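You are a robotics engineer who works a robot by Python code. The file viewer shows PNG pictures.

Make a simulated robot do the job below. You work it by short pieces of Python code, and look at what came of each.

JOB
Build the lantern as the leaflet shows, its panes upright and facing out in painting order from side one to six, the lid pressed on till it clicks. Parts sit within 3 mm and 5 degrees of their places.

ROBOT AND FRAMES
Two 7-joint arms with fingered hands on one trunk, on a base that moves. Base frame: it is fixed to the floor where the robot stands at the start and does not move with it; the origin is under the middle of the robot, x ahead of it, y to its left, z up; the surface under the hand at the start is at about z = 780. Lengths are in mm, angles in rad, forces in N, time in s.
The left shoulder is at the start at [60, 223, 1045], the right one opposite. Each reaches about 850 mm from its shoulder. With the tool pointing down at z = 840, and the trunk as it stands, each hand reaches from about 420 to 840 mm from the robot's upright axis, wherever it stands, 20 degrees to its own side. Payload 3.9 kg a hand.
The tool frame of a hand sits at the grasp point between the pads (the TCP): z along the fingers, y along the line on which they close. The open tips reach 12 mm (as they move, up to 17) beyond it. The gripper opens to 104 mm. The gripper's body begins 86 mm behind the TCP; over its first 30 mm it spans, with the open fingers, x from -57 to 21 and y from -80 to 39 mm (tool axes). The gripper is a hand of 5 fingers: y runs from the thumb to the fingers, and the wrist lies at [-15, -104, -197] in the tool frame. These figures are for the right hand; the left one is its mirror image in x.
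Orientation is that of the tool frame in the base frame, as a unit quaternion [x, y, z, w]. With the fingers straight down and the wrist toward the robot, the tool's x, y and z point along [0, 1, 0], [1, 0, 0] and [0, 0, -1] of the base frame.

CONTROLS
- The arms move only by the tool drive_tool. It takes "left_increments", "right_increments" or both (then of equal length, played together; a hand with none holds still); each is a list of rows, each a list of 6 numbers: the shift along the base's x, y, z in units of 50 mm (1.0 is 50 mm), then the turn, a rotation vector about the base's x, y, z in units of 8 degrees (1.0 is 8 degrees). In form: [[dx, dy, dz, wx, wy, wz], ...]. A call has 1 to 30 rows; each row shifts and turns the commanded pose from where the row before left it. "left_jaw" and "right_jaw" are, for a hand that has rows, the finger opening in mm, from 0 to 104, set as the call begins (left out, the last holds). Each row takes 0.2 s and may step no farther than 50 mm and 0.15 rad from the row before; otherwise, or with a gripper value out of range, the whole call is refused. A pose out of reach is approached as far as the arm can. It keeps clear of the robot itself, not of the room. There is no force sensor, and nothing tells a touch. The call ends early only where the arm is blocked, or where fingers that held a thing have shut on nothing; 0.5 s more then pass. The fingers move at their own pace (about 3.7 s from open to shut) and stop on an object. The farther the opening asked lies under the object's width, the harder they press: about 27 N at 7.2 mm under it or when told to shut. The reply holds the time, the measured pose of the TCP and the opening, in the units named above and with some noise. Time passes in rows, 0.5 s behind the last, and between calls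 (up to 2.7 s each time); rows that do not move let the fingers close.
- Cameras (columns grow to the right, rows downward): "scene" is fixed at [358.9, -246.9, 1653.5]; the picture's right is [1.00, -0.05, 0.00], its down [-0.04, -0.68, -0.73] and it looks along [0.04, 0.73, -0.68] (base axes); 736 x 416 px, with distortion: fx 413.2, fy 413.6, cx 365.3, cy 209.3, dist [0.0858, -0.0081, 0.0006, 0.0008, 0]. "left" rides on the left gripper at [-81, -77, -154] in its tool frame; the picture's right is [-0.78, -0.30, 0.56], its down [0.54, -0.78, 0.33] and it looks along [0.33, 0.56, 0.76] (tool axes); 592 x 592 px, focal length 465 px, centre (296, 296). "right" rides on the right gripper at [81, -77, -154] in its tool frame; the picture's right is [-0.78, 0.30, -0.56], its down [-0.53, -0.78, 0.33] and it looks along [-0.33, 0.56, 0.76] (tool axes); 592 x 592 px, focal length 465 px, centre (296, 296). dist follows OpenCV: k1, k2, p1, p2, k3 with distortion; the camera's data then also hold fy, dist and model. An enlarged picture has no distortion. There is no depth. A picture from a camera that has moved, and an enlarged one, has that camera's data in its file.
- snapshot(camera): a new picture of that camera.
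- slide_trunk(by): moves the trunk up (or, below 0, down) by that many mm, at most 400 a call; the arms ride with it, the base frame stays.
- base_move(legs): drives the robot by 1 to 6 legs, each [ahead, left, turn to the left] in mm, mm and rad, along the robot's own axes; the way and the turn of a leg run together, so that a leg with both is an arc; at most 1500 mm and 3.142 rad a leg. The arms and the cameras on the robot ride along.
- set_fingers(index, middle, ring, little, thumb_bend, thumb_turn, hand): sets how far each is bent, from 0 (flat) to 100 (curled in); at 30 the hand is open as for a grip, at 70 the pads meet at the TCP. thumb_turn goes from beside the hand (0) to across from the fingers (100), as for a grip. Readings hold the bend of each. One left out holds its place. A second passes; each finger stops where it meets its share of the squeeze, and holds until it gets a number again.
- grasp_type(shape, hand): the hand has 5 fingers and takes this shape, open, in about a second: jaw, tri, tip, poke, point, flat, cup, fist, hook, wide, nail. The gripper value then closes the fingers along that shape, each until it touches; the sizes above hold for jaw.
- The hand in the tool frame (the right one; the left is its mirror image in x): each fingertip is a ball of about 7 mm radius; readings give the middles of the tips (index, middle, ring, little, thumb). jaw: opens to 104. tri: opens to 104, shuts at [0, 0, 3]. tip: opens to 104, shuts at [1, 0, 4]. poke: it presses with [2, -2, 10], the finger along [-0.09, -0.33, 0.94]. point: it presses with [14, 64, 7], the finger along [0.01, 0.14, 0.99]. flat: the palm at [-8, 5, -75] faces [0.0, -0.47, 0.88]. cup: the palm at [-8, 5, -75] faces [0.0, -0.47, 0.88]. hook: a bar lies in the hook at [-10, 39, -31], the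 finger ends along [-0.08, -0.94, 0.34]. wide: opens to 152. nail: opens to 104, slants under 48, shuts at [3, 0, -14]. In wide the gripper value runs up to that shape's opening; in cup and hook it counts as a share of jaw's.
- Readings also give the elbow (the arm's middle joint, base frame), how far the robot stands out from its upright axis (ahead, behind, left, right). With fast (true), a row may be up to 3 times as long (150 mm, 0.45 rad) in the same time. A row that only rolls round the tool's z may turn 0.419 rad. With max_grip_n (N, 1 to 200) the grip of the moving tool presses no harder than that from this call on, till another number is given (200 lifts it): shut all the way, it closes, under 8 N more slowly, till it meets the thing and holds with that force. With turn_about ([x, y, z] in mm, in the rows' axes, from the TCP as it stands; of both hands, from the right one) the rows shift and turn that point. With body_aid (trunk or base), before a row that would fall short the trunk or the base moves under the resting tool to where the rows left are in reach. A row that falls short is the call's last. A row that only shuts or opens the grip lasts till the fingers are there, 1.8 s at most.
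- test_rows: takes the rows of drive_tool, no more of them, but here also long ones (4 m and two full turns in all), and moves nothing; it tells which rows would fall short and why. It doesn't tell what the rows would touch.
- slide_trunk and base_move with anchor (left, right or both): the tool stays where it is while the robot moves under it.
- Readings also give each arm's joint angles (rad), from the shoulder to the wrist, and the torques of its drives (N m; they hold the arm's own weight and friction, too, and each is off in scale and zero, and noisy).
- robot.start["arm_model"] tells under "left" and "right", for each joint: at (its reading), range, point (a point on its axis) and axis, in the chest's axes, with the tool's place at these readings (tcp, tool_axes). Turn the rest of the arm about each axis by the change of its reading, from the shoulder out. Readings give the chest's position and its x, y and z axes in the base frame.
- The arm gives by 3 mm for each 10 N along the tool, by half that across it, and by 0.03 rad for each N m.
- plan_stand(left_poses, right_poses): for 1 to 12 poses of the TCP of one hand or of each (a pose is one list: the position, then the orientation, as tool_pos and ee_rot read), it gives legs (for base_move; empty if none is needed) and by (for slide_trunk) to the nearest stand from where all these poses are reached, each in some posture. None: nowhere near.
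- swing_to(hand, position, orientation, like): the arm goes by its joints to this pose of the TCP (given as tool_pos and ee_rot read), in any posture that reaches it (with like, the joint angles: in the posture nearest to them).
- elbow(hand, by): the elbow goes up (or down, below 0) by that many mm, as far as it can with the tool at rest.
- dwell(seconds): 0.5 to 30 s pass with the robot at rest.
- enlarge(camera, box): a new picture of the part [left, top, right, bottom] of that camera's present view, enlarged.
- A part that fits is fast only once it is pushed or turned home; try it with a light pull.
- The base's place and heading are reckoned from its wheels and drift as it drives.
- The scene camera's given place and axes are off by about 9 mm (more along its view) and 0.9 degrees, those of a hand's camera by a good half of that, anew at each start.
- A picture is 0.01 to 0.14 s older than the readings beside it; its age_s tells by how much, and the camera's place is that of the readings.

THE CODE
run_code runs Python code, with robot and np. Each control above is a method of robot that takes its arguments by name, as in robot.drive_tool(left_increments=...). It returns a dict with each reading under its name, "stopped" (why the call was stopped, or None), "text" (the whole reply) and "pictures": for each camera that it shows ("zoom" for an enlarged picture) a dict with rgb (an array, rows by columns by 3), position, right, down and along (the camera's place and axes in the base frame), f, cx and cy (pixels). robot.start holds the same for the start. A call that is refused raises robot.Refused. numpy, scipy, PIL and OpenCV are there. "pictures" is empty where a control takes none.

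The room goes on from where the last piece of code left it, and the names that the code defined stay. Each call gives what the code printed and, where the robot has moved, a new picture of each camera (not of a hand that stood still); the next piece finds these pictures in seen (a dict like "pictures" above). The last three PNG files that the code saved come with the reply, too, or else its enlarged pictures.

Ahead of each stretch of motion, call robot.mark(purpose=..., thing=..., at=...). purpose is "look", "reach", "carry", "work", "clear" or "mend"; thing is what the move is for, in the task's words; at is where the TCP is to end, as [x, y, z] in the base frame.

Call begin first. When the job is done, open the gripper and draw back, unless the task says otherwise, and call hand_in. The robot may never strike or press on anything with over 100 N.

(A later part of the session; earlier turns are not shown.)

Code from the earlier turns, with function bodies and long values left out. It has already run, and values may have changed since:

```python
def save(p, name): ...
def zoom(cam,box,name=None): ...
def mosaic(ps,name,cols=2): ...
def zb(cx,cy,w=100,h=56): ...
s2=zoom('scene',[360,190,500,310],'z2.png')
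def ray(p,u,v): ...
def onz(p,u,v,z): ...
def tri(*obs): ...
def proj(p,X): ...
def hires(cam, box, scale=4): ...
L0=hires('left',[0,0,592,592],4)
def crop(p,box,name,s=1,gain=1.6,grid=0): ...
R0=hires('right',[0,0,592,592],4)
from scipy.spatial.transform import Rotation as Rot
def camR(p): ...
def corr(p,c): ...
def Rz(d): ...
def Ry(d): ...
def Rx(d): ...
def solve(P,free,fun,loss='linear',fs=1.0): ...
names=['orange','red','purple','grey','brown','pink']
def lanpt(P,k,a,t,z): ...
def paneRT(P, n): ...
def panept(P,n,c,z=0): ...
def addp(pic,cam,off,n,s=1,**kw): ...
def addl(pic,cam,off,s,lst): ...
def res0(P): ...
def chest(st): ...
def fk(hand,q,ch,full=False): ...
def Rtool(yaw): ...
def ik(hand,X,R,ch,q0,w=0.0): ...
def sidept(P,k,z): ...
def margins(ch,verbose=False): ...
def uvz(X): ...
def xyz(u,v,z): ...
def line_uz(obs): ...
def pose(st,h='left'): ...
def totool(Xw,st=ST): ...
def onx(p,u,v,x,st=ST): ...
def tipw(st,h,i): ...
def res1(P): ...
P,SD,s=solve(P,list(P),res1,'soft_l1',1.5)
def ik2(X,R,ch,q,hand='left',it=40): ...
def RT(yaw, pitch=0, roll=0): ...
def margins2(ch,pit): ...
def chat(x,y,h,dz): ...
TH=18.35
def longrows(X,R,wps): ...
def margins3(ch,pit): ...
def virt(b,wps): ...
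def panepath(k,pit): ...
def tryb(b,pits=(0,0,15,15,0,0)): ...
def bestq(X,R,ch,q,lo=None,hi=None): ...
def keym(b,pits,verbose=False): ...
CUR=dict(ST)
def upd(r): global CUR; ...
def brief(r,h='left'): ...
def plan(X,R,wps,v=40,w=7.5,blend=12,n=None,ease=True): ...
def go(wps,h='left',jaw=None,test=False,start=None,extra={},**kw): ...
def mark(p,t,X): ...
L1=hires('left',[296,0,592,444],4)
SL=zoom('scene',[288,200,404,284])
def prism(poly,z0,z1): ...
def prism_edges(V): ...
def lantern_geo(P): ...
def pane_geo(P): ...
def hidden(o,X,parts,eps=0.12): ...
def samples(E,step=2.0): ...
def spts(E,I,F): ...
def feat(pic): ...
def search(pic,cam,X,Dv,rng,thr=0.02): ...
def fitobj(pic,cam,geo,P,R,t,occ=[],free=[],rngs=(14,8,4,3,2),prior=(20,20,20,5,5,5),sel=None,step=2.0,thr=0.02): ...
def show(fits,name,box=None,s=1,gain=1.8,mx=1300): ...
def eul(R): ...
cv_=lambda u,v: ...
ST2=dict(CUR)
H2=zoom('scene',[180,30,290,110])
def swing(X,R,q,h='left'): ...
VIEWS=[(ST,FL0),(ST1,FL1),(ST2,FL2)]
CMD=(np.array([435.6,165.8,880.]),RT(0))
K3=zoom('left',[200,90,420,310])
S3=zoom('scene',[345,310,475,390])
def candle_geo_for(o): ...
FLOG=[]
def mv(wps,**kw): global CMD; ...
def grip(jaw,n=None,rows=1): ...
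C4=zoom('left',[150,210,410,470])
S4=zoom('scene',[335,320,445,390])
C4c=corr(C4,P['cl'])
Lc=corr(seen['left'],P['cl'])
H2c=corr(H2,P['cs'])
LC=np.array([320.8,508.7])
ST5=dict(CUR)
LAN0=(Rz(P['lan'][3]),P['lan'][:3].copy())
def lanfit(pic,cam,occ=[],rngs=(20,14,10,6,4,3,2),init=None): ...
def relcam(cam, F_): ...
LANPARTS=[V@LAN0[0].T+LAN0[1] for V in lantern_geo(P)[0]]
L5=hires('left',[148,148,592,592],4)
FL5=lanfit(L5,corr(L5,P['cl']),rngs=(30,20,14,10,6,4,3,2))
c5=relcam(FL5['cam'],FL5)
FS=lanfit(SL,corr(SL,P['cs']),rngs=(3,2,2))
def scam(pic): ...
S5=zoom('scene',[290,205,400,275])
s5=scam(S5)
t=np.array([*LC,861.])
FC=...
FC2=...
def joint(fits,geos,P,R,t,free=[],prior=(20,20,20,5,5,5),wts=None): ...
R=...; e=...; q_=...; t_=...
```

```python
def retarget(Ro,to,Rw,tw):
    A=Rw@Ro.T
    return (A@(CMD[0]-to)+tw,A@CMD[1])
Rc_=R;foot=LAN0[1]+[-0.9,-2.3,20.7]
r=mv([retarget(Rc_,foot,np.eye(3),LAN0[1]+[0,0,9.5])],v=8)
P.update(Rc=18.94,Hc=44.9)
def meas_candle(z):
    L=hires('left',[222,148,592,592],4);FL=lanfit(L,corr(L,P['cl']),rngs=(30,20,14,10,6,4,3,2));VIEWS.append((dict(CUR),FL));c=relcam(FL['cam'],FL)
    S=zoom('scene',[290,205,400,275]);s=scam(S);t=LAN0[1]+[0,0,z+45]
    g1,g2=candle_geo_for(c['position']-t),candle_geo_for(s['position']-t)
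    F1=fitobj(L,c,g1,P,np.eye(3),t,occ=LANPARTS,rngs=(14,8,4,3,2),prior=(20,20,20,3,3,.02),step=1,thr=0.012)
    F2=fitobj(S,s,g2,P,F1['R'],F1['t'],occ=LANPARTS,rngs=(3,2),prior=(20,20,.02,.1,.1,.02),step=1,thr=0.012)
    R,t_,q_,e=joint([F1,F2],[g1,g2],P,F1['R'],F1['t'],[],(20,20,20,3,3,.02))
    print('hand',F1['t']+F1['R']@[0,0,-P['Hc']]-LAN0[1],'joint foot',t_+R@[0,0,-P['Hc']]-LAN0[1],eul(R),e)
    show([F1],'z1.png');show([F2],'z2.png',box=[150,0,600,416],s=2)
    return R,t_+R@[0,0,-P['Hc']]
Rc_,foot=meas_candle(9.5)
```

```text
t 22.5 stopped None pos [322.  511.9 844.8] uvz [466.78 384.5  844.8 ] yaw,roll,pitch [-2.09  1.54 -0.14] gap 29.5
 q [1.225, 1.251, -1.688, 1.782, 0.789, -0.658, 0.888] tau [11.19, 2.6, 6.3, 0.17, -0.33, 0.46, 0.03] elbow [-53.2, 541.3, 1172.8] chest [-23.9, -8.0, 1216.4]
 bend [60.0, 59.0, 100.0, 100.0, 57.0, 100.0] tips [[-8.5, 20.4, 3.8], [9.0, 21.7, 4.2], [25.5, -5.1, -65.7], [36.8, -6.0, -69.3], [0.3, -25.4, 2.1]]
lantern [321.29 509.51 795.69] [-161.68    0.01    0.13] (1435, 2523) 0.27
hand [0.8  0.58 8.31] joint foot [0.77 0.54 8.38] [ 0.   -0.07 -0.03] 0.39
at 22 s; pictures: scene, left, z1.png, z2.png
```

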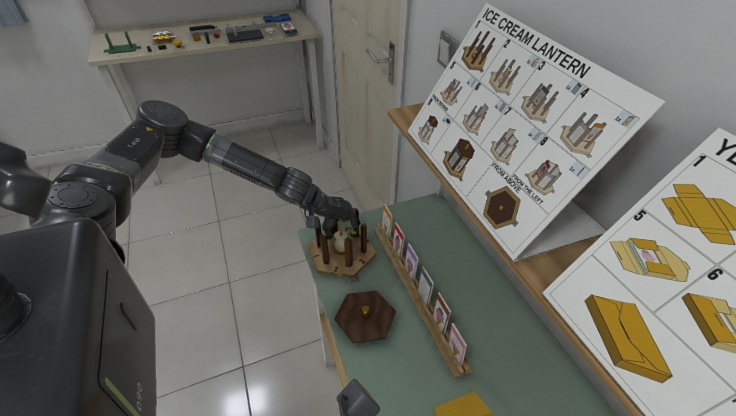

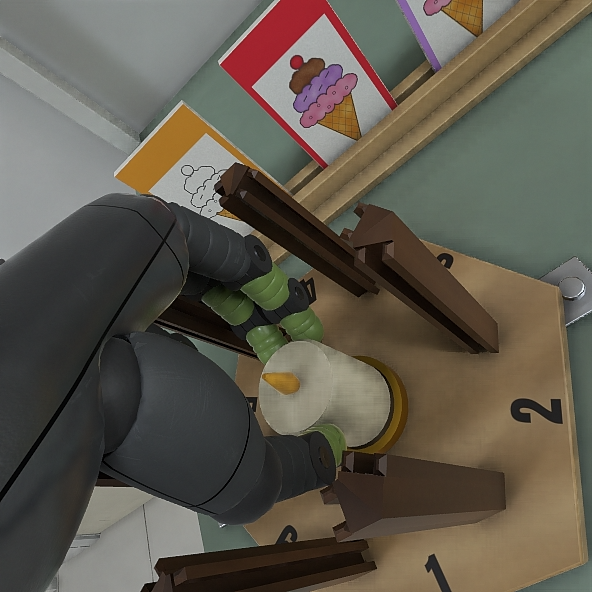

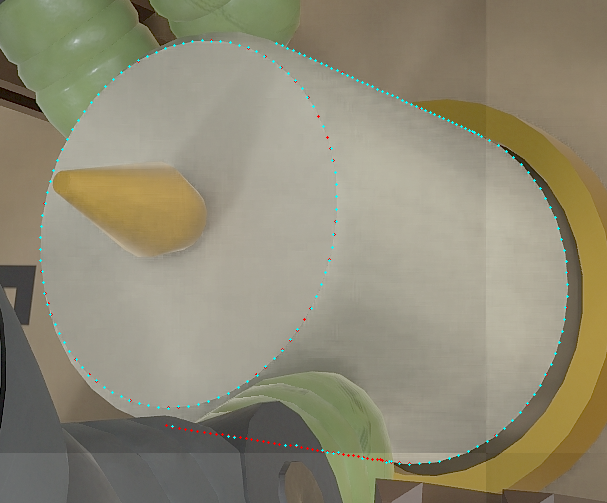

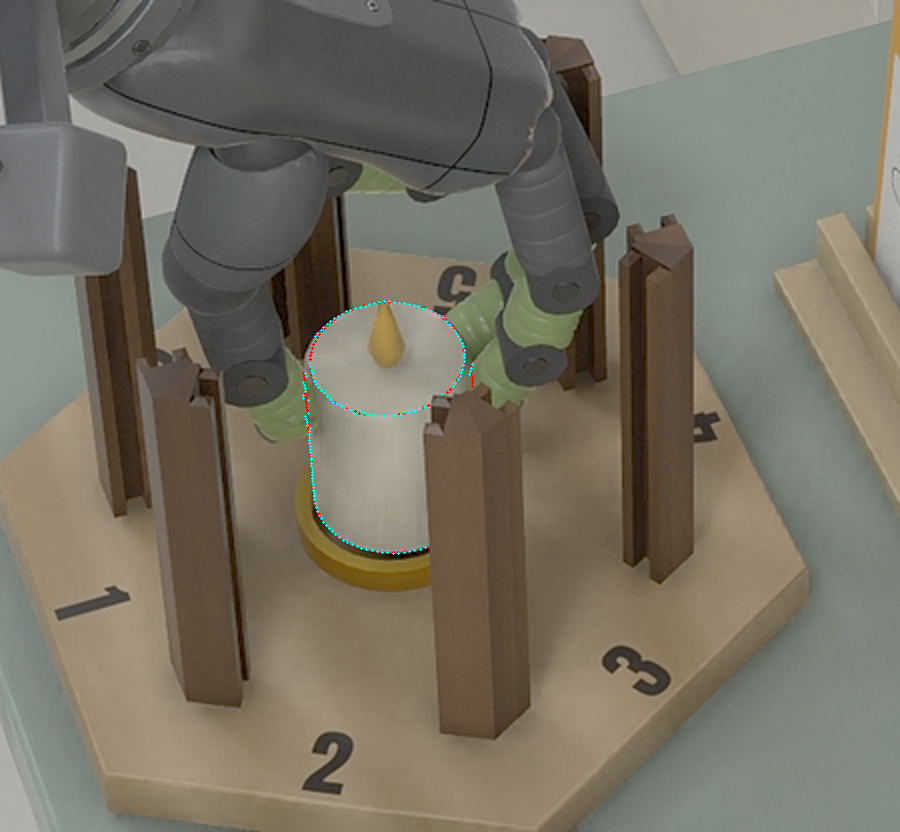

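```python
def rows_mv(ds,jaw=None,**extra):
    global CMD
    X,R=CMD;ps=[]
    for d in ds:
        X=X+np.array(d[:3],float)
        if len(d)>3: R=Rot.from_rotvec(np.radians(d[3:])).as_matrix()@R
        ps.append((X,R))
    a=dict(left_increments=longrows(*CMD,ps),**extra)
    if jaw is not None: a['left_jaw']=float(jaw)
    r=upd(robot.drive_tool(**a));brief(r)
    CMD=ps[-1] if not r['stopped'] else pose(r)
    if r['stopped']: print(r['text'])
    print(' cmd',CMD[0],'err',pose(r)[0]-CMD[0]);FLOG.append((r['left_bend'],r['left_fingertips']))
    return r
r=rows_mv([(-0.75,-0.55,-0.3),(0,0,-2.2),(0,0,-3),(0,0,-3.2)])
Rc_,foot=meas_candle(1)
```

```text
t 23.6 stopped None pos [321.8 510.9 836.5] uvz [466.28 383.61 836.5 ] yaw,roll,pitch [-2.09  1.54 -0.14] gap 29.5
 q [1.204, 1.244, -1.688, 1.772, 0.763, -0.646, 0.908] tau [10.78, 2.83, 6.09, 0.22, -0.28, 0.4, 0.0] elbow [-50.1, 541.4, 1167.2] chest [-23.9, -8.0, 1216.4]
 bend [60.0, 59.0, 100.0, 100.0, 57.0, 100.0] tips [[-8.5, 20.4, 3.8], [9.0, 21.7, 4.2], [25.5, -5.1, -65.7], [36.8, -6.0, -69.3], [0.3, -25.4, 2.1]]
 cmd [321.33 509.37 836.14] err [0.47 1.53 0.36]
lantern [322.53 508.77 795.16] [-161.65   -0.07    0.13] (1357, 2500) 0.27
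hand [-0.91 -1.51  1.78] joint foot [-0.86 -1.4   1.58] [-0.    0.72 -0.63] 0.78
at 24 s; pictures: scene, left, z1.png, z2.png
```

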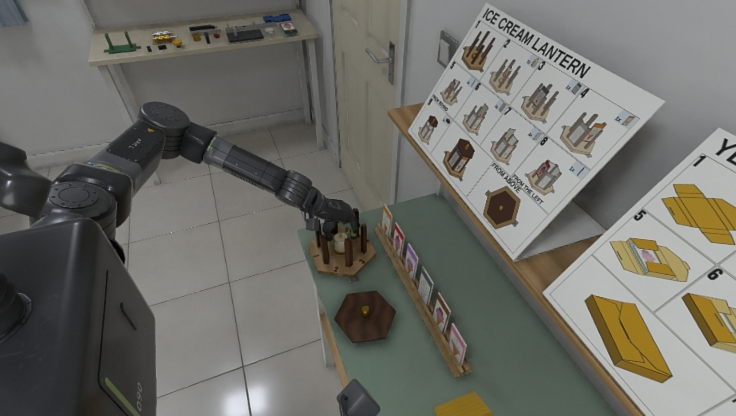

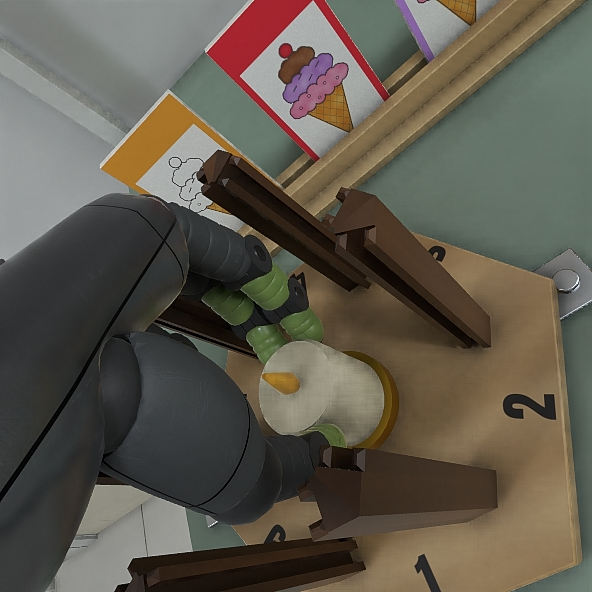

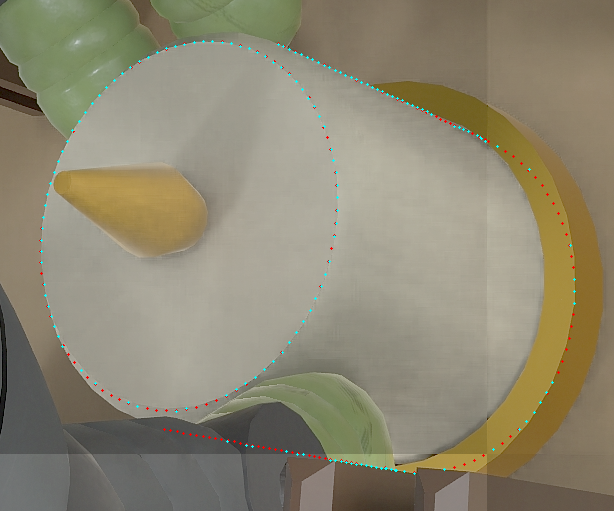

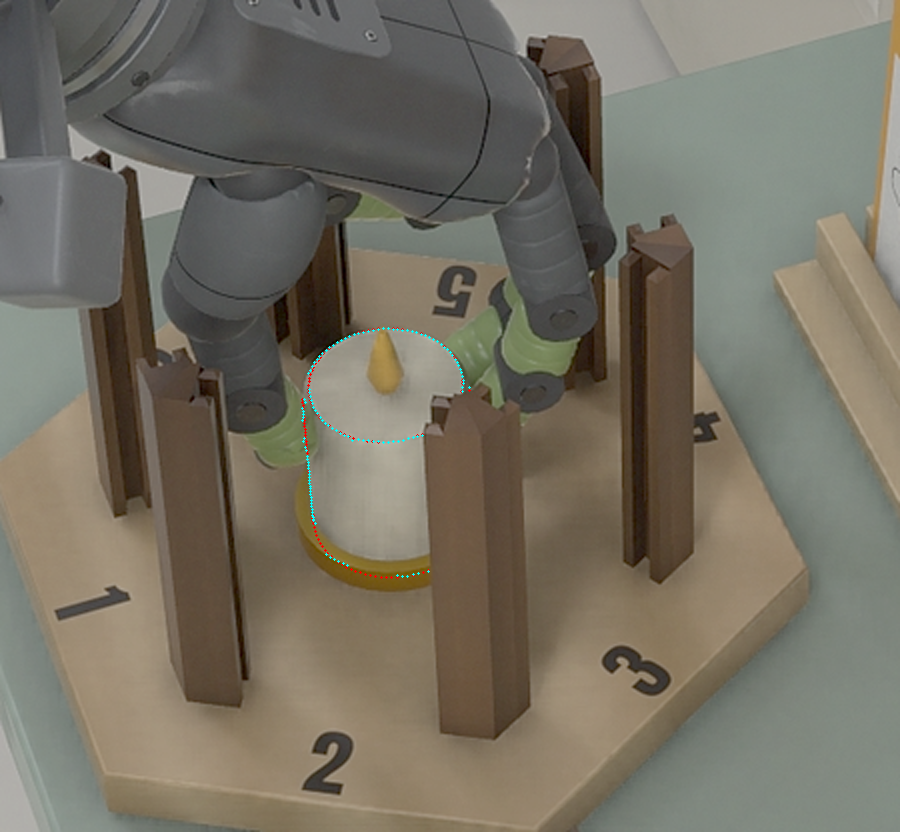

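```python
def camT(F_):
    c=relcam(F_['cam'],F_);return camR(c),c['position']
Ra,ta=camT(VIEWS[-2][1]);Rb,tb=camT(VIEWS[-1][1])
print('foot now',Rb@Ra.T@(LAN0[1]+[0.77,0.54,8.38]-ta)+tb-LAN0[1])
for st,F_ in VIEWS: print(F_['t'],np.linalg.norm(F_['cam']['position']-F_['t']).round(),F_['cam']['position']+1.007*(F_['t']-F_['cam']['position']))
print({n:(uvz([*P[n][:2],P['zt']]),P[n][3]) for n in names})
Lc=corr(L0,P['cl']);
print('rack front rail top',line_uz([(corr(R0,P['cr']),0,845),(corr(R0,P['cr']),488,995),(corr(L0,P['cl']),968+269,1550),(corr(S3,P['cs']),1292/2,630/2)]))
```

```text
foot now [ 0.18 -0.23  0.46]
[321.01 509.41 795.54] 490.0 [321.7  510.46 792.34]
[320.05 508.18 797.08] 520.0 [321.65 508.87 793.88]
[321.27 509.32 798.23] 665.0 [322.87 510.01 793.91]
[321.48 509.84 795.1 ] 237.0 [321.83 510.52 793.63]
[321.29 509.51 795.69] 225.0 [321.62 510.21 794.32]
[322.53 508.77 795.16] 218.0 [322.86 509.47 793.84]
{'orange': (array([606.84, 392.72, 885.13]), np.float64(-2.6462070335740293)), 'red': (array([606.87, 313.87, 885.13]), np.float64(-2.0993952156504587)), 'purple': (array([606.89, 234.93, 885.13]), np.float64(-1.4784243647759832)), 'grey': (array([606.76, 156.17, 885.13]), np.float64(-2.940891160980095)), 'brown': (array([606.75,  77.28, 885.13]), np.float64(-2.143575728073928)), 'pink': (array([597.29,  -1.48, 885.13]), np.float64(3.153634928284239))}
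rack front rail top (array([597.85, 803.06]), array([-0.13,  0.58, -0.3 , -0.15]))
at 24 s; pictures: none, as the robot has not moved
```

```python
mark('work','candle',CMD[0]+[0,0,-2])
r=rows_mv([(0,0,-2.0)])
mark('clear','candle',[*LC,925])
r=grip(44)
up=CMD[0].copy();up[2]=932
mark('reach','pane one (grey)',xyz(607,155.5,874))
r=mv([(up,RT(-2)),(xyz(530,270,940),RT(-1)),(xyz(607.5,155.5,912),RT(0))],v=40,blend=10)
```

```text
t 24.3 stopped None pos [322.  510.6 836.2] uvz [466.37 383.26 836.2 ] yaw,roll,pitch [-2.09  1.54 -0.14] gap 29.5
 q [1.203, 1.241, -1.686, 1.77, 0.759, -0.646, 0.911] tau [9.66, 1.83, 5.42, 0.87, -0.28, 0.29, 0.13] elbow [-50.1, 539.9, 1167.9] chest [-24.3, -8.4, 1216.4]
 bend [60.0, 59.0, 100.0, 100.0, 57.0, 100.0] tips [[-8.5, 20.4, 3.8], [9.0, 21.7, 4.2], [25.5, -5.1, -65.7], [36.8, -6.0, -69.3], [0.3, -25.4, 2.1]]
 cmd [321.33 509.37 834.14] err [0.67 1.23 2.06]
t 25.9 stopped None pos [321.5 511.  834.5] uvz [466.03 383.8  834.5 ] yaw,roll,pitch [-2.09  1.54 -0.14] gap 43.6
 q [1.199, 1.239, -1.688, 1.766, 0.759, -0.642, 0.911] tau [11.14, 3.23, 6.17, 0.5, -0.38, 0.4, 0.08] elbow [-47.7, 541.1, 1167.3] chest [-23.9, -8.0, 1216.4]
 bend [53.0, 53.0, 96.0, 97.0, 53.0, 100.0] tips [[-9.4, 29.1, 3.4], [9.1, 29.4, 4.7], [25.7, -6.9, -56.9], [35.2, -8.0, -62.9], [0.1, -29.5, 2.7]]
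t 29.3 stopped None pos [528.  339.2 912.1] uvz [607.94 155.73 912.1 ] yaw,roll,pitch [-0.05  0.28  0.2 ] gap 43.6
 q [1.395, 0.559, -1.602, 1.415, 0.869, -1.035, 1.052] tau [17.57, 0.11, 6.26, 0.37, -0.64, 0.33, 0.07] elbow [157.2, 455.2, 1158.1] chest [-22.7, -8.6, 1215.4]
 bend [53.0, 53.0, 95.0, 96.0, 53.0, 100.0] tips [[-9.4, 29.1, 3.4], [9.1, 29.4, 4.7], [25.2, -7.8, -54.5], [37.3, -8.0, -61.7], [0.1, -29.5, 2.7]]
at 29 s; pictures: scene, left
```

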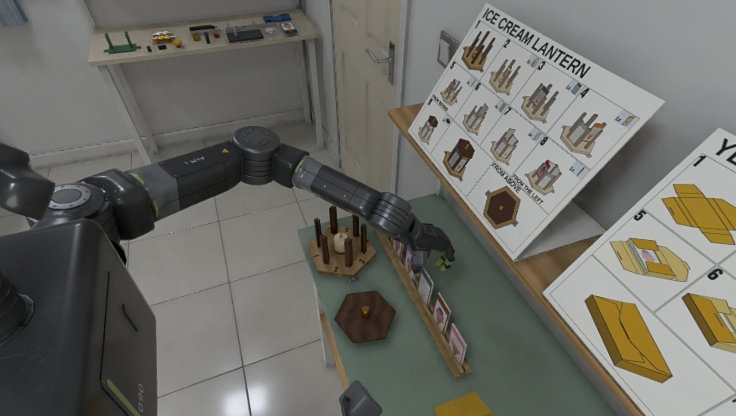

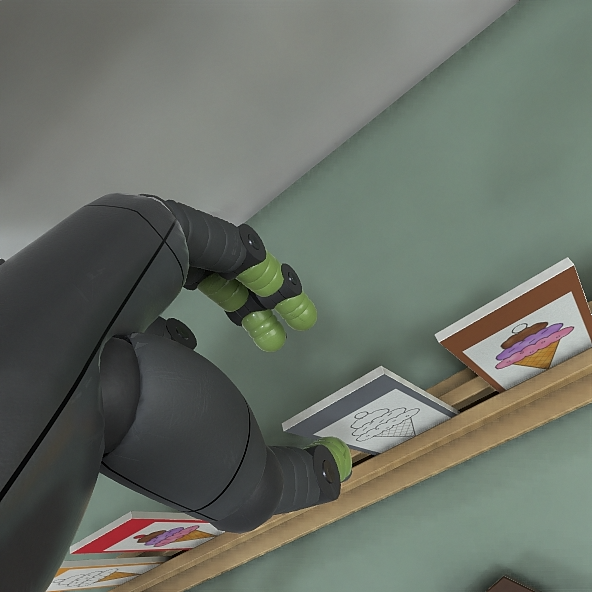

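```python
ST6=dict(CUR)
for k in ['ao2','ao1','ai2','ai1','g','s','H','Hl','Ro','Ri','Hr','Rc','Hc','W','T','Rb']: P[k]*=1.007
P['lan']=np.array([322.0,509.9,793.8,198.33]);LAN0=(Rz(P['lan'][3]),P['lan'][:3].copy())
LANPARTS=[V@LAN0[0].T+LAN0[1] for V in lantern_geo(P)[0]]
FS=lanfit(SL,corr(SL,P['cs']),rngs=(8,5,3,2,2))
L6=hires('left',[268,230,592,526],4)
crop(L6,[1080,1400,1880,1900],'z1.png',s=1.8);crop(L6,[1700,1000,2368,1620],'z2.png',s=1.8)
S6=zoom('scene',[385,240,495,375]);crop(S6,[150,0,600,416],'z3.png',s=2.5)
```

```text
lantern [320.87 513.11 790.7 ] [-161.65    0.09   -0.03] (2369, 2548) 0.33
at 29 s; pictures: z1.png, z2.png, z3.png
```

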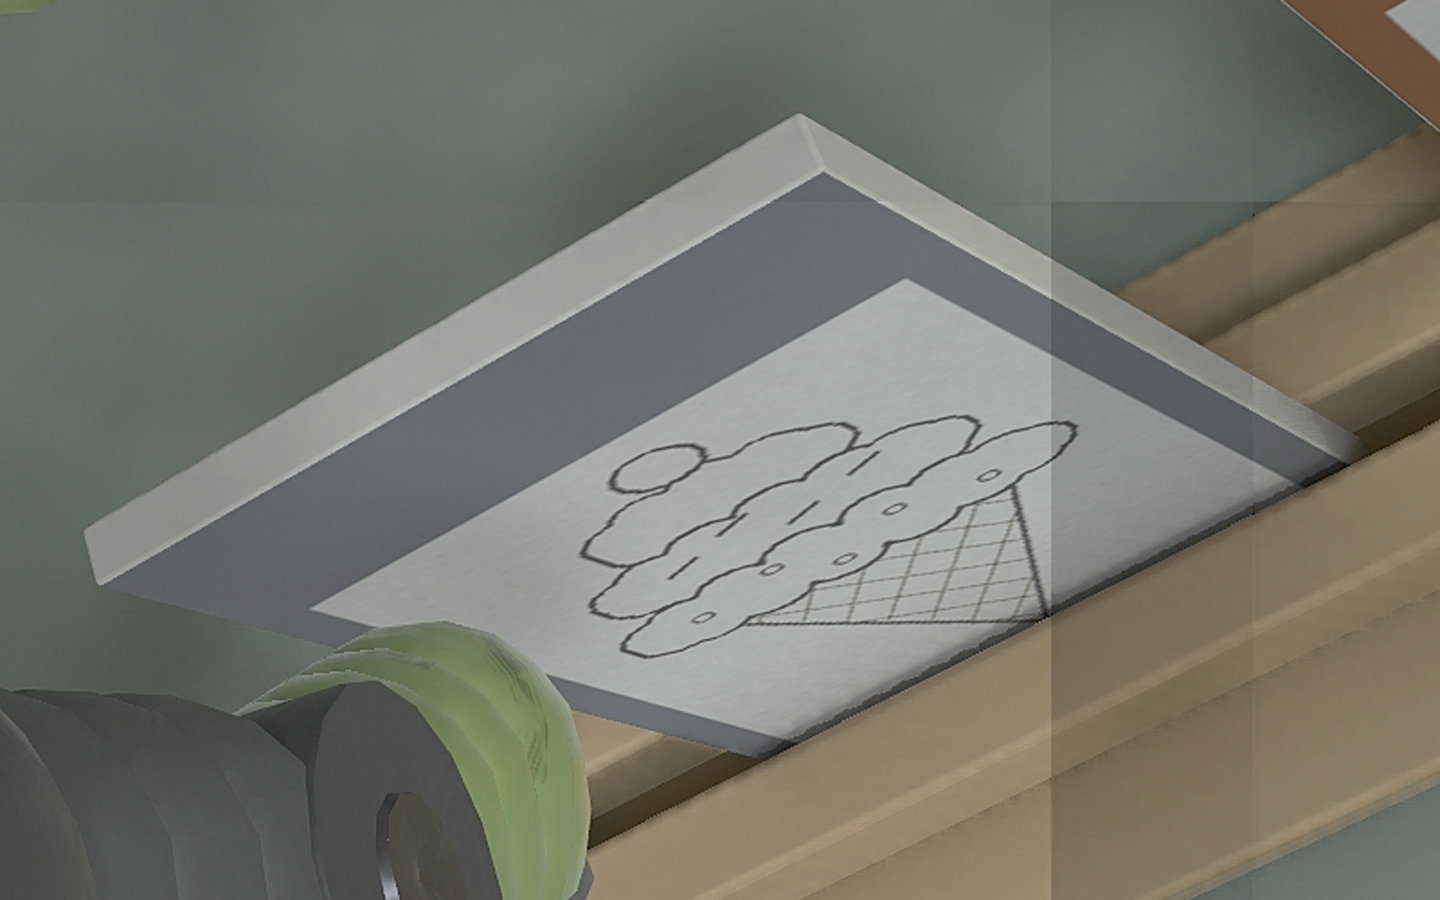

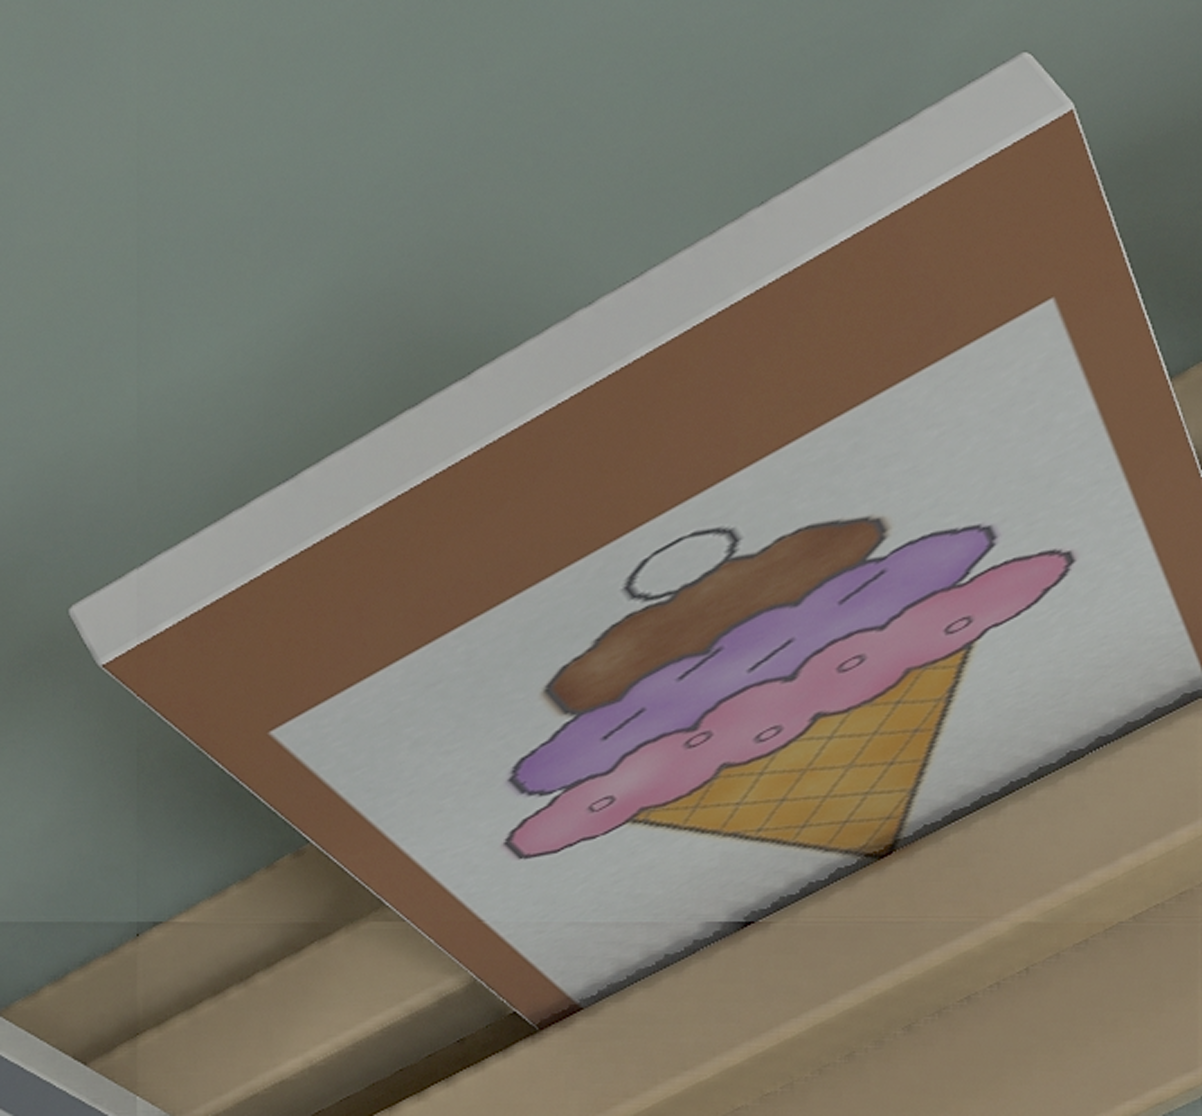

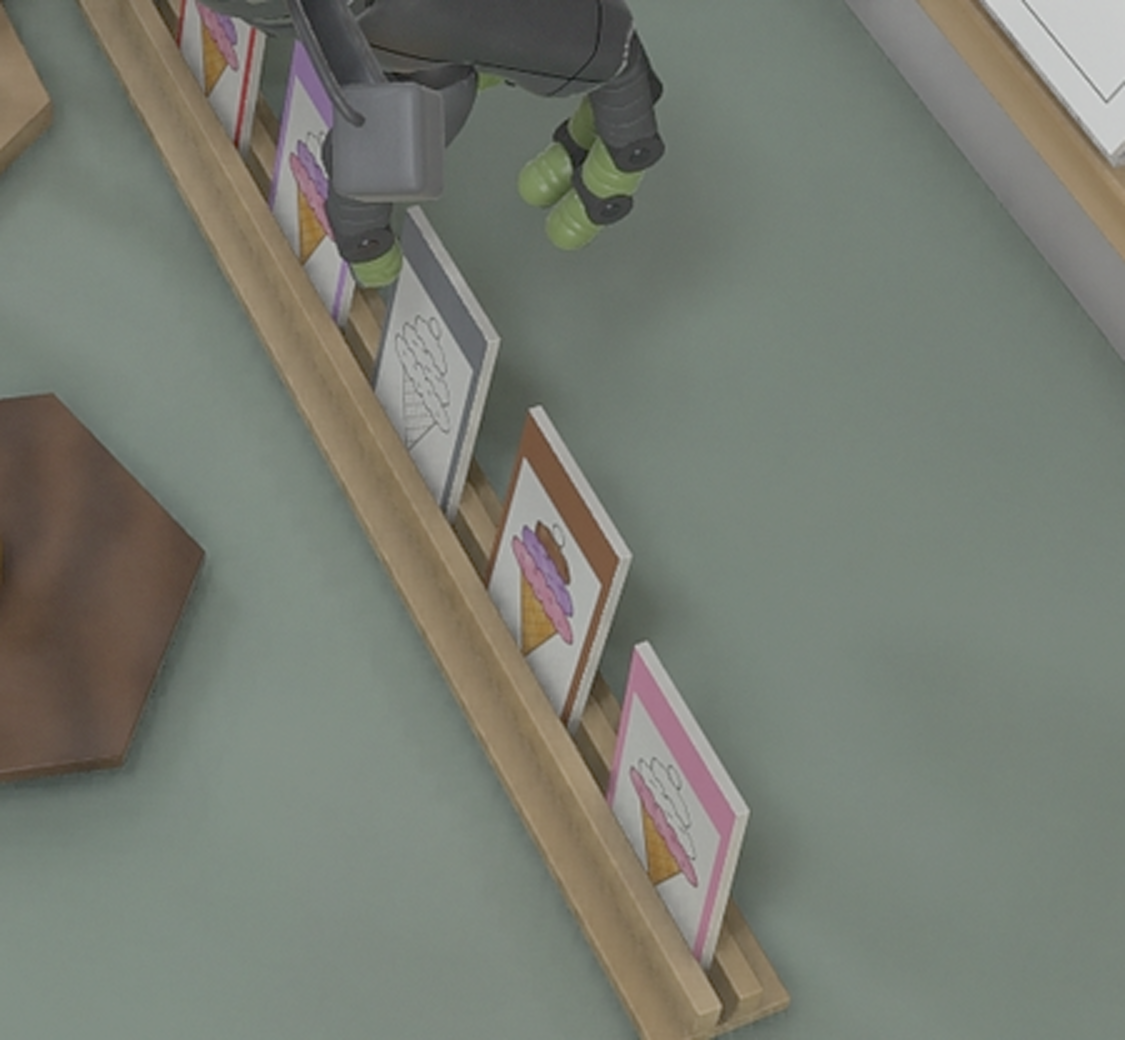

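```python
P.update(Wd=53.4,Td=4.0,wi=23.0,zi1=16.5,zi2=94.,Hp=98.,md=0.2)
def pane_geo(P):
    T,W,H=P['T']/2,P['W']/2,P['Hp'];V=prism([(T,-W),(T,W),(-T,W),(-T,-W)],-H,0)
    def rect(x,w,z0,z1):
        c=np.array([[x,-w,z0],[x,w,z0],[x,w,z1],[x,-w,z1]]);return [(c[i],c[(i+1)%4]) for i in range(4)]
    return [V],np.array(rect(-T,W,0,-H)+rect(T,P['Wd']/2,-P['md'],-H+P['md'])+rect(T,P['wi'],-P['zi1'],-P['zi2']))
L6c=corr(L6,P['cl'])
def pt(u,v,o): return (o[0]+u/1.8,o[1]+v/1.8)
for n,pts in (('grey',[pt(*a_,(1080,1400)) for a_ in [(101,585),(824,172),(310,608),(906,278)]]),('brown',[pt(*a_,(1700,1000)) for a_ in [(103,666),(1072,109),(270,732),(1054,298)]])):
    A=onz(L6c,*pts[0],883);B=onz(L6c,*pts[1],883);print(uvz(A),uvz(B))
    Rn=Rz(198.35)@Ry(-2.9)
    for q_ in pts[2:]:
        o,d=ray(L6c,*q_);X_=o+d*((A-o)@Rn[:,0])/(d@Rn[:,0]);print((X_-(A+B)/2)@Rn)
RACK={n:(Rz(198.35)@Ry(2.9 if n=='pink' else -2.9),xyz(598.5 if n=='pink' else 608,v,883.5)) for n,v in zip(names,[393.6,314.2,234.8,155.4,76,-3.4])}
fs=[]
for n,pic in (('grey',L6),('brown',L6),('pink',K3)):
    F_=fitobj(pic,corr(pic,P['cl']),pane_geo,P,*RACK[n],free=['T','Wd','wi','zi1'],rngs=(20,14,8,6,4,3,2),sel=lambda X:X[:,2]>-68,step=1,prior=(5,5,5,3,3,3));fs.append(F_)
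    print(n,uvz(F_['t']),eul(F_['R']),F_['N'],round(F_['rms'],2),{k:round(float(F_['Q'][k]),2) for k in ['W','T','Wd','wi','zi1']})
show(fs[:2],'z1.png')
```

```text
[607.89 184.46 883.  ] [607.81 129.89 883.  ]
[ -0.04 -23.83 -19.05]
[ -0.04  23.36 -19.15]
[607.79 103.93 883.  ] [607.85  49.2  883.  ]
[  0.03 -23.82 -18.94]
[  0.03  23.51 -19.07]
grey [608.14 155.34 887.22] [-162.05   -3.71    0.85] (404, 451) 0.25 {'W': 53.82, 'T': 3.82, 'Wd': 53.61, 'wi': 22.97, 'zi1': 18.15}
brown [607.85  76.56 887.85] [-161.68   -3.31   -0.01] (333, 385) 0.37 {'W': 53.82, 'T': 3.78, 'Wd': 53.28, 'wi': 22.92, 'zi1': 18.39}
pink [597.73  -1.32 886.14] [-161.85    1.93    0.24] (451, 451) 0.36 {'W': 53.82, 'T': 3.83, 'Wd': 53.33, 'wi': 22.98, 'zi1': 18.48}
at 29 s; pictures: z1.png
```

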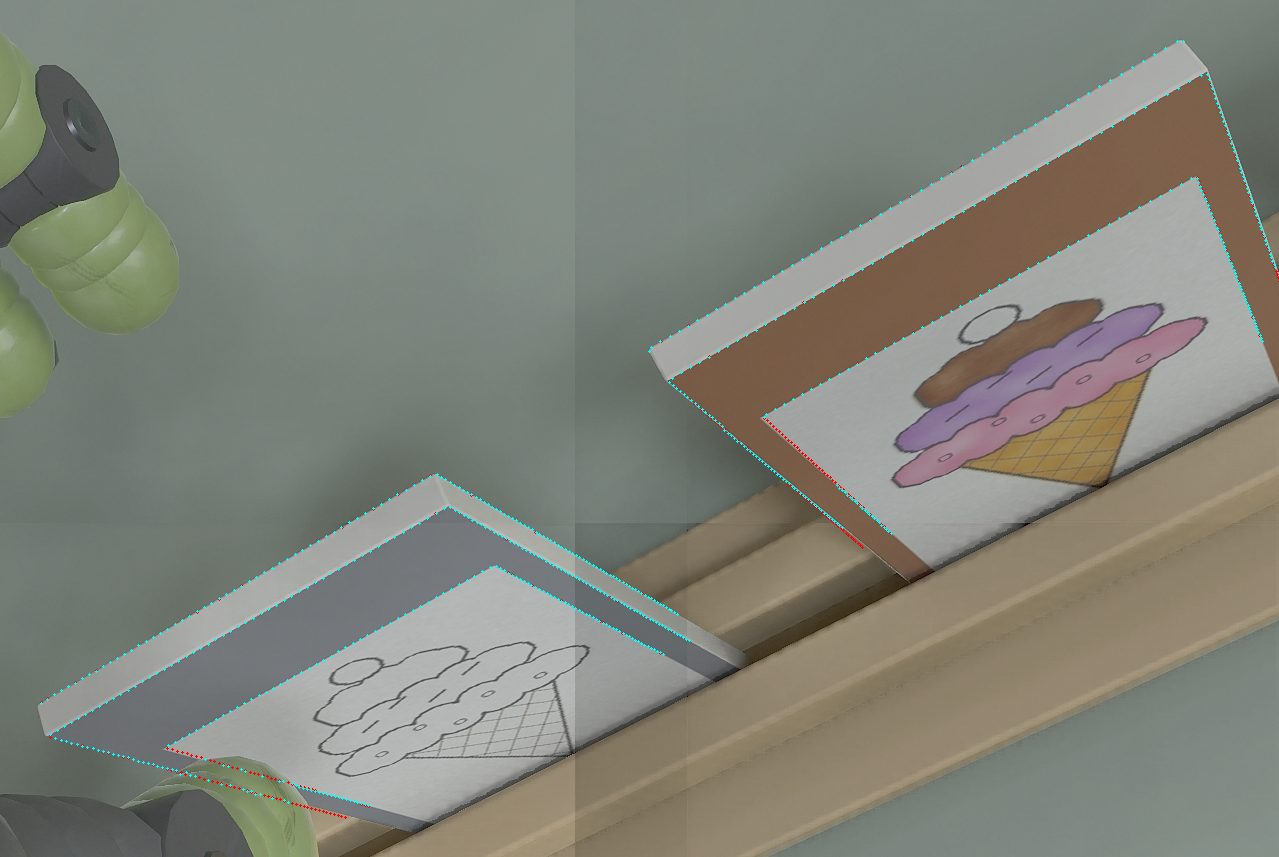

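```python
P.update(wl=23.5,wr=23.15,zi1=18.8,Wd=53.9,W=54.0,T=3.9,md=0.05)
def pane_geo(P):
    T,W,H=P['T']/2,P['W']/2,P['Hp'];V=prism([(T,-W),(T,W),(-T,W),(-T,-W)],-H,0)
    def rect(x,wl,wr,z0,z1):
        c=np.array([[x,-wl,z0],[x,wr,z0],[x,wr,z1],[x,-wl,z1]]);return [(c[i],c[(i+1)%4]) for i in range(4)]
    return [V],np.array(rect(-T,W,W,0,-H)+rect(T,P['Wd']/2,P['Wd']/2,-P['md'],-H+P['md'])+rect(T,P['wl'],P['wr'],-P['zi1'],-P['zi2']))
cams=[]
for pic in (L0,L1):
    F_=lanfit(pic,corr(pic,P['cl']));cams.append((pic,relcam(F_['cam'],F_)))
cams+=[(s2,scam(s2)),(SL,scam(SL))]
for n in ('orange','red','purple'):
    fs=[fitobj(pic,c,pane_geo,P,*RACK[n],rngs=(10,6,4,3,2) if pic['rgb'].shape[0]>500 else (3,2,2),sel=lambda X:X[:,2]>-62,step=1,prior=(3,3,1,1,1,1)) for pic,c in cams]
    R,t_,q_,e=joint(fs,[pane_geo]*len(fs),P,*RACK[n],['W','Wd','T','wl','wr','zi1'])
    print(n,uvz(t_),eul(R),q_,e,[f['N'] for f in fs])
for n,pic in (('grey',L6),('brown',L6),('pink',K3)):
    F_=fitobj(pic,corr(pic,P['cl']),pane_geo,P,*RACK[n],free=['T','W','Wd','wr','zi1'],rngs=(20,14,8,6,4,3,2),sel=lambda X:X[:,2]>-68,step=1,prior=(5,5,5,3,3,3))
    print(n,uvz(F_['t']),eul(F_['R']),F_['N'],round(F_['rms'],2),{k:round(float(F_['Q'][k]),2) for k in ['W','T','Wd','wl','wr','zi1']})
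```

```text
lantern [321.7  510.46 792.38] [-161.67   -0.04    0.02] (2321, 2567) 0.17
lantern [321.65 508.87 793.87] [-161.69    0.      0.22] (3022, 3120) 0.15
orange [608.07 392.55 885.58] [-161.56   -2.72   -0.08] {'W': 53.57, 'Wd': 53.42, 'T': 4.03, 'wl': 23.47, 'wr': 23.03, 'zi1': 18.55} 0.23 [(423, 423), (424, 424), (399, 423), (422, 423)]
red [608.13 313.49 885.49] [-161.55   -2.8    -0.06] {'W': 53.12, 'Wd': 53.5, 'T': 4.06, 'wl': 23.45, 'wr': 23.04, 'zi1': 18.53} 0.23 [(424, 424), (423, 424), (409, 423), (422, 423)]
purple [608.04 234.33 885.58] [-161.67   -2.79   -0.04] {'W': 54.1, 'Wd': 53.98, 'T': 3.97, 'wl': 23.48, 'wr': 22.96, 'zi1': 18.65} 0.24 [(421, 424), (423, 423), (405, 423), (423, 423)]
grey [608.41 155.63 886.49] [-161.75   -2.81    0.22] (431, 452) 0.21 {'W': 53.84, 'T': 3.88, 'Wd': 53.62, 'wl': 23.5, 'wr': 22.92, 'zi1': 18.74}
brown [608.65  76.69 885.85] [-161.77   -2.77    0.19] (366, 388) 0.08 {'W': 54.62, 'T': 3.88, 'Wd': 54.06, 'wl': 23.5, 'wr': 23.22, 'zi1': 18.85}
pink [596.11  -2.18 887.19] [-161.7     2.64    0.15] (450, 450) 0.07 {'W': 52.51, 'T': 3.93, 'Wd': 53.7, 'wl': 23.5, 'wr': 22.29, 'zi1': 18.38}
at 29 s; pictures: none, as the robot has not moved
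```

```python
P.update(W=53.9,Wd=53.65,T=3.97,wl=23.47,wr=23.0,zi1=18.6,Hp=99.5,zi2=95.)
RACK={n:(Rz(198.35)@Ry(2.8 if n=='pink' else -2.8),xyz(598.0 if n=='pink' else 608.1,v,885.5)) for n,v in zip(names,[392.6,313.5,234.4,155.4,76.3,-2.5])}
r=mv([(xyz(607.4,155.5,877),RT(0))],jaw=16,v=12)
if r and not r['stopped']: r=grip(0,12)
def held(init,full=False,rngs=(30,20,14,8,6,4,3,2),free=[]):
    L=hires('left',[222,296,518,592],4);c=corr(L,P['cl'])
    F_=fitobj(L,c,pane_geo,P,*init,occ=fingerparts(),rngs=rngs,sel=None if full else (lambda X:X[:,2]>-68),step=1,prior=(5,5,5,4,4,4),free=free)
    X,R=pose(CUR)
    print('pane',uvz(F_['t']),eul(Rz(-TH-180)@F_['R']),F_['N'],round(F_['rms'],2),'in tool',(F_['t']-X)@R,{k:round(float(F_['Q'][k]),2) for k in free})
    show([F_],'z1.png',s=1.8);return F_
SPH=np.array([[np.cos(a)*np.cos(b),np.sin(a)*np.cos(b),np.sin(b)] for a in np.arange(10)*np.pi/5 for b in (-1.2,-0.6,0,0.6,1.2)])
def fingerparts(T=None):
    X,R=T or pose(CUR);tp=np.array(CUR['left_fingertips']);out=[]
    for a_,b_,r_ in ((tp[4],tp[4]+[0,-10,-21],9.5),(tp[4]+[0,-10,-21],[0,-42,-46],13),([0,-42,-46],[0,-27,-87],20),(tp[0],tp[0]+[0,12,-14],7.3),(tp[1],tp[1]+[0,14,-12],7.3),(tp[0]+[0,12,-14],[-11,32,-38],10.5),([-11,32,-38],[-13,29,-78],12),([0,25,-92],[0,-60,-135],26),([35,20,-80],[35,-20,-50],22)):
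        out.append(np.r_[SPH*r_+a_,SPH*r_+b_]@R.T+X)
    return out
FH=held(RACK['grey'])
```

```text
t 30.8 stopped None pos [527.  338.8 878.8] uvz [606.86 155.66 878.8 ] yaw,roll,pitch [-0.05  0.28  0.2 ] gap 15.6
 q [1.346, 0.541, -1.63, 1.375, 0.824, -0.977, 1.082] tau [18.63, -0.46, 6.15, 0.01, -0.57, 0.29, 0.02] elbow [158.6, 450.9, 1146.1] chest [-22.7, -8.7, 1215.9]
 bend [65.0, 66.0, 96.0, 96.0, 64.0, 100.0] tips [[-8.7, 14.8, 2.4], [9.4, 12.9, 3.0], [25.1, -7.3, -56.4], [35.5, -7.6, -62.1], [-1.0, -12.7, 2.1]]
t 32.4 stopped None pos [527.1 338.7 879. ] uvz [606.93 155.54 879.  ] yaw,roll,pitch [-0.05  0.28  0.2 ] gap 2.0
 q [1.346, 0.541, -1.63, 1.375, 0.824, -0.977, 1.082] tau [17.83, -0.22, 6.45, 0.31, -0.6, 0.28, 0.01] elbow [158.6, 450.9, 1146.1] chest [-22.7, -8.7, 1215.9]
 bend [70.0, 70.0, 99.0, 100.0, 69.0, 100.0] tips [[-8.0, 6.2, 3.0], [8.8, 6.2, 4.3], [25.1, -6.8, -60.5], [36.1, -8.0, -66.4], [-0.3, -7.7, 2.8]]
pane [609.53 158.54 884.44] [ 0.63 -3.73  1.13] (282, 288) 0.32 in tool [ 3.04  2.58 -5.43] {}
at 32 s; pictures: scene, left, z1.png
```

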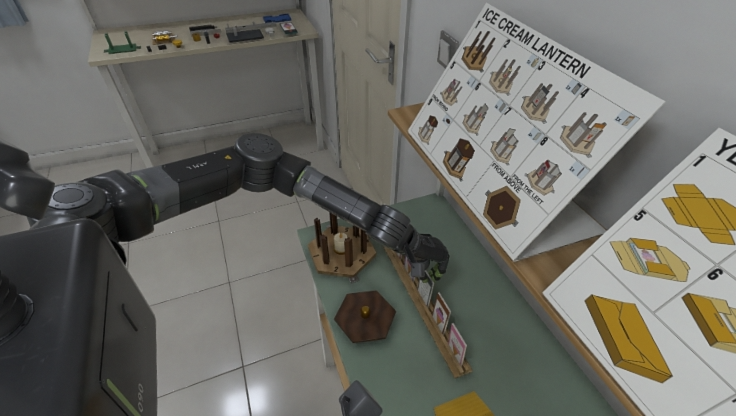

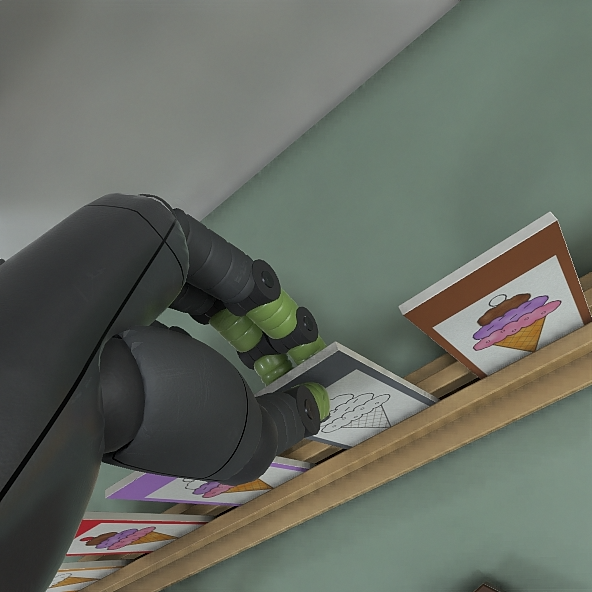

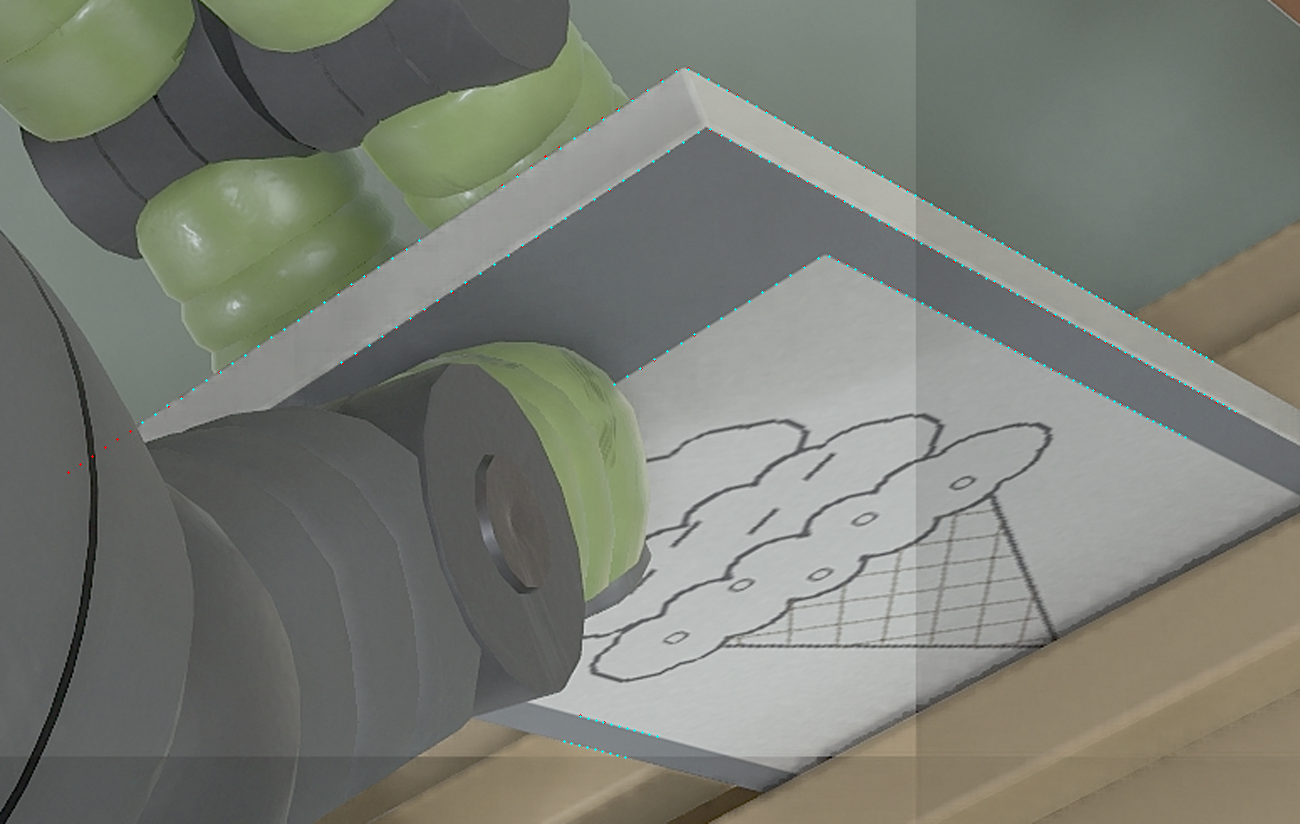

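```python
print([uvz(sidept(P,k,0)) for k in range(1,7)])
mark('carry','pane one (grey)',sidept(P,1,887))
r=mv([(xyz(606,155.5,915),RT(0)),(xyz(555,190,985),RT(0)),(xyz(470,270,1012),RT(0)),(sidept(P,1,1006),RT(0))],v=36,blend=8)
X,R=pose(CUR)
FH=held((Rz(198.35)@Ry(-3),X+[0,0,6.5]),full=True,free=['Hp','zi2'],rngs=(40,30,20,14,8,8,6,4,3,2))
S7=zoom('scene',[270,160,400,270]);crop(S7,[100,0,636,416],'z2.png',s=2.5)
```

```text
[array([410.08, 382.62,   0.  ]), array([438.1 , 334.05,   0.  ]), array([494.17, 334.03,   0.  ]), array([522.22, 382.58,   0.  ]), array([494.21, 431.15,   0.  ]), array([438.14, 431.17,   0.  ])]
t 35.9 stopped None pos [ 268.8  492.8 1006. ] uvz [ 410.28  383.12 1006.  ] yaw,roll,pitch [-0.05  0.25  0.04] gap 3.0
 q [1.47, 1.518, -1.492, 2.124, 1.138, -1.026, 0.712] tau [7.91, -0.22, 6.2, -0.43, -0.55, 0.55, 0.09] elbow [-130.5, 536.0, 1214.1] chest [-25.9, -8.7, 1215.8]
 bend [70.0, 70.0, 100.0, 100.0, 68.0, 100.0] tips [[-8.0, 6.2, 3.0], [8.8, 6.2, 4.3], [25.2, -2.9, -65.9], [37.2, -5.8, -70.5], [-0.3, -7.7, 2.8]]
pane [ 416.42  387.76 1001.19] [ 2.06 -5.19  0.71] (349, 499) 0.32 in tool [4.63 6.14 4.83] {'Hp': 99.56, 'zi2': 94.35}
at 36 s; pictures: scene, left, z1.png, z2.png
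```

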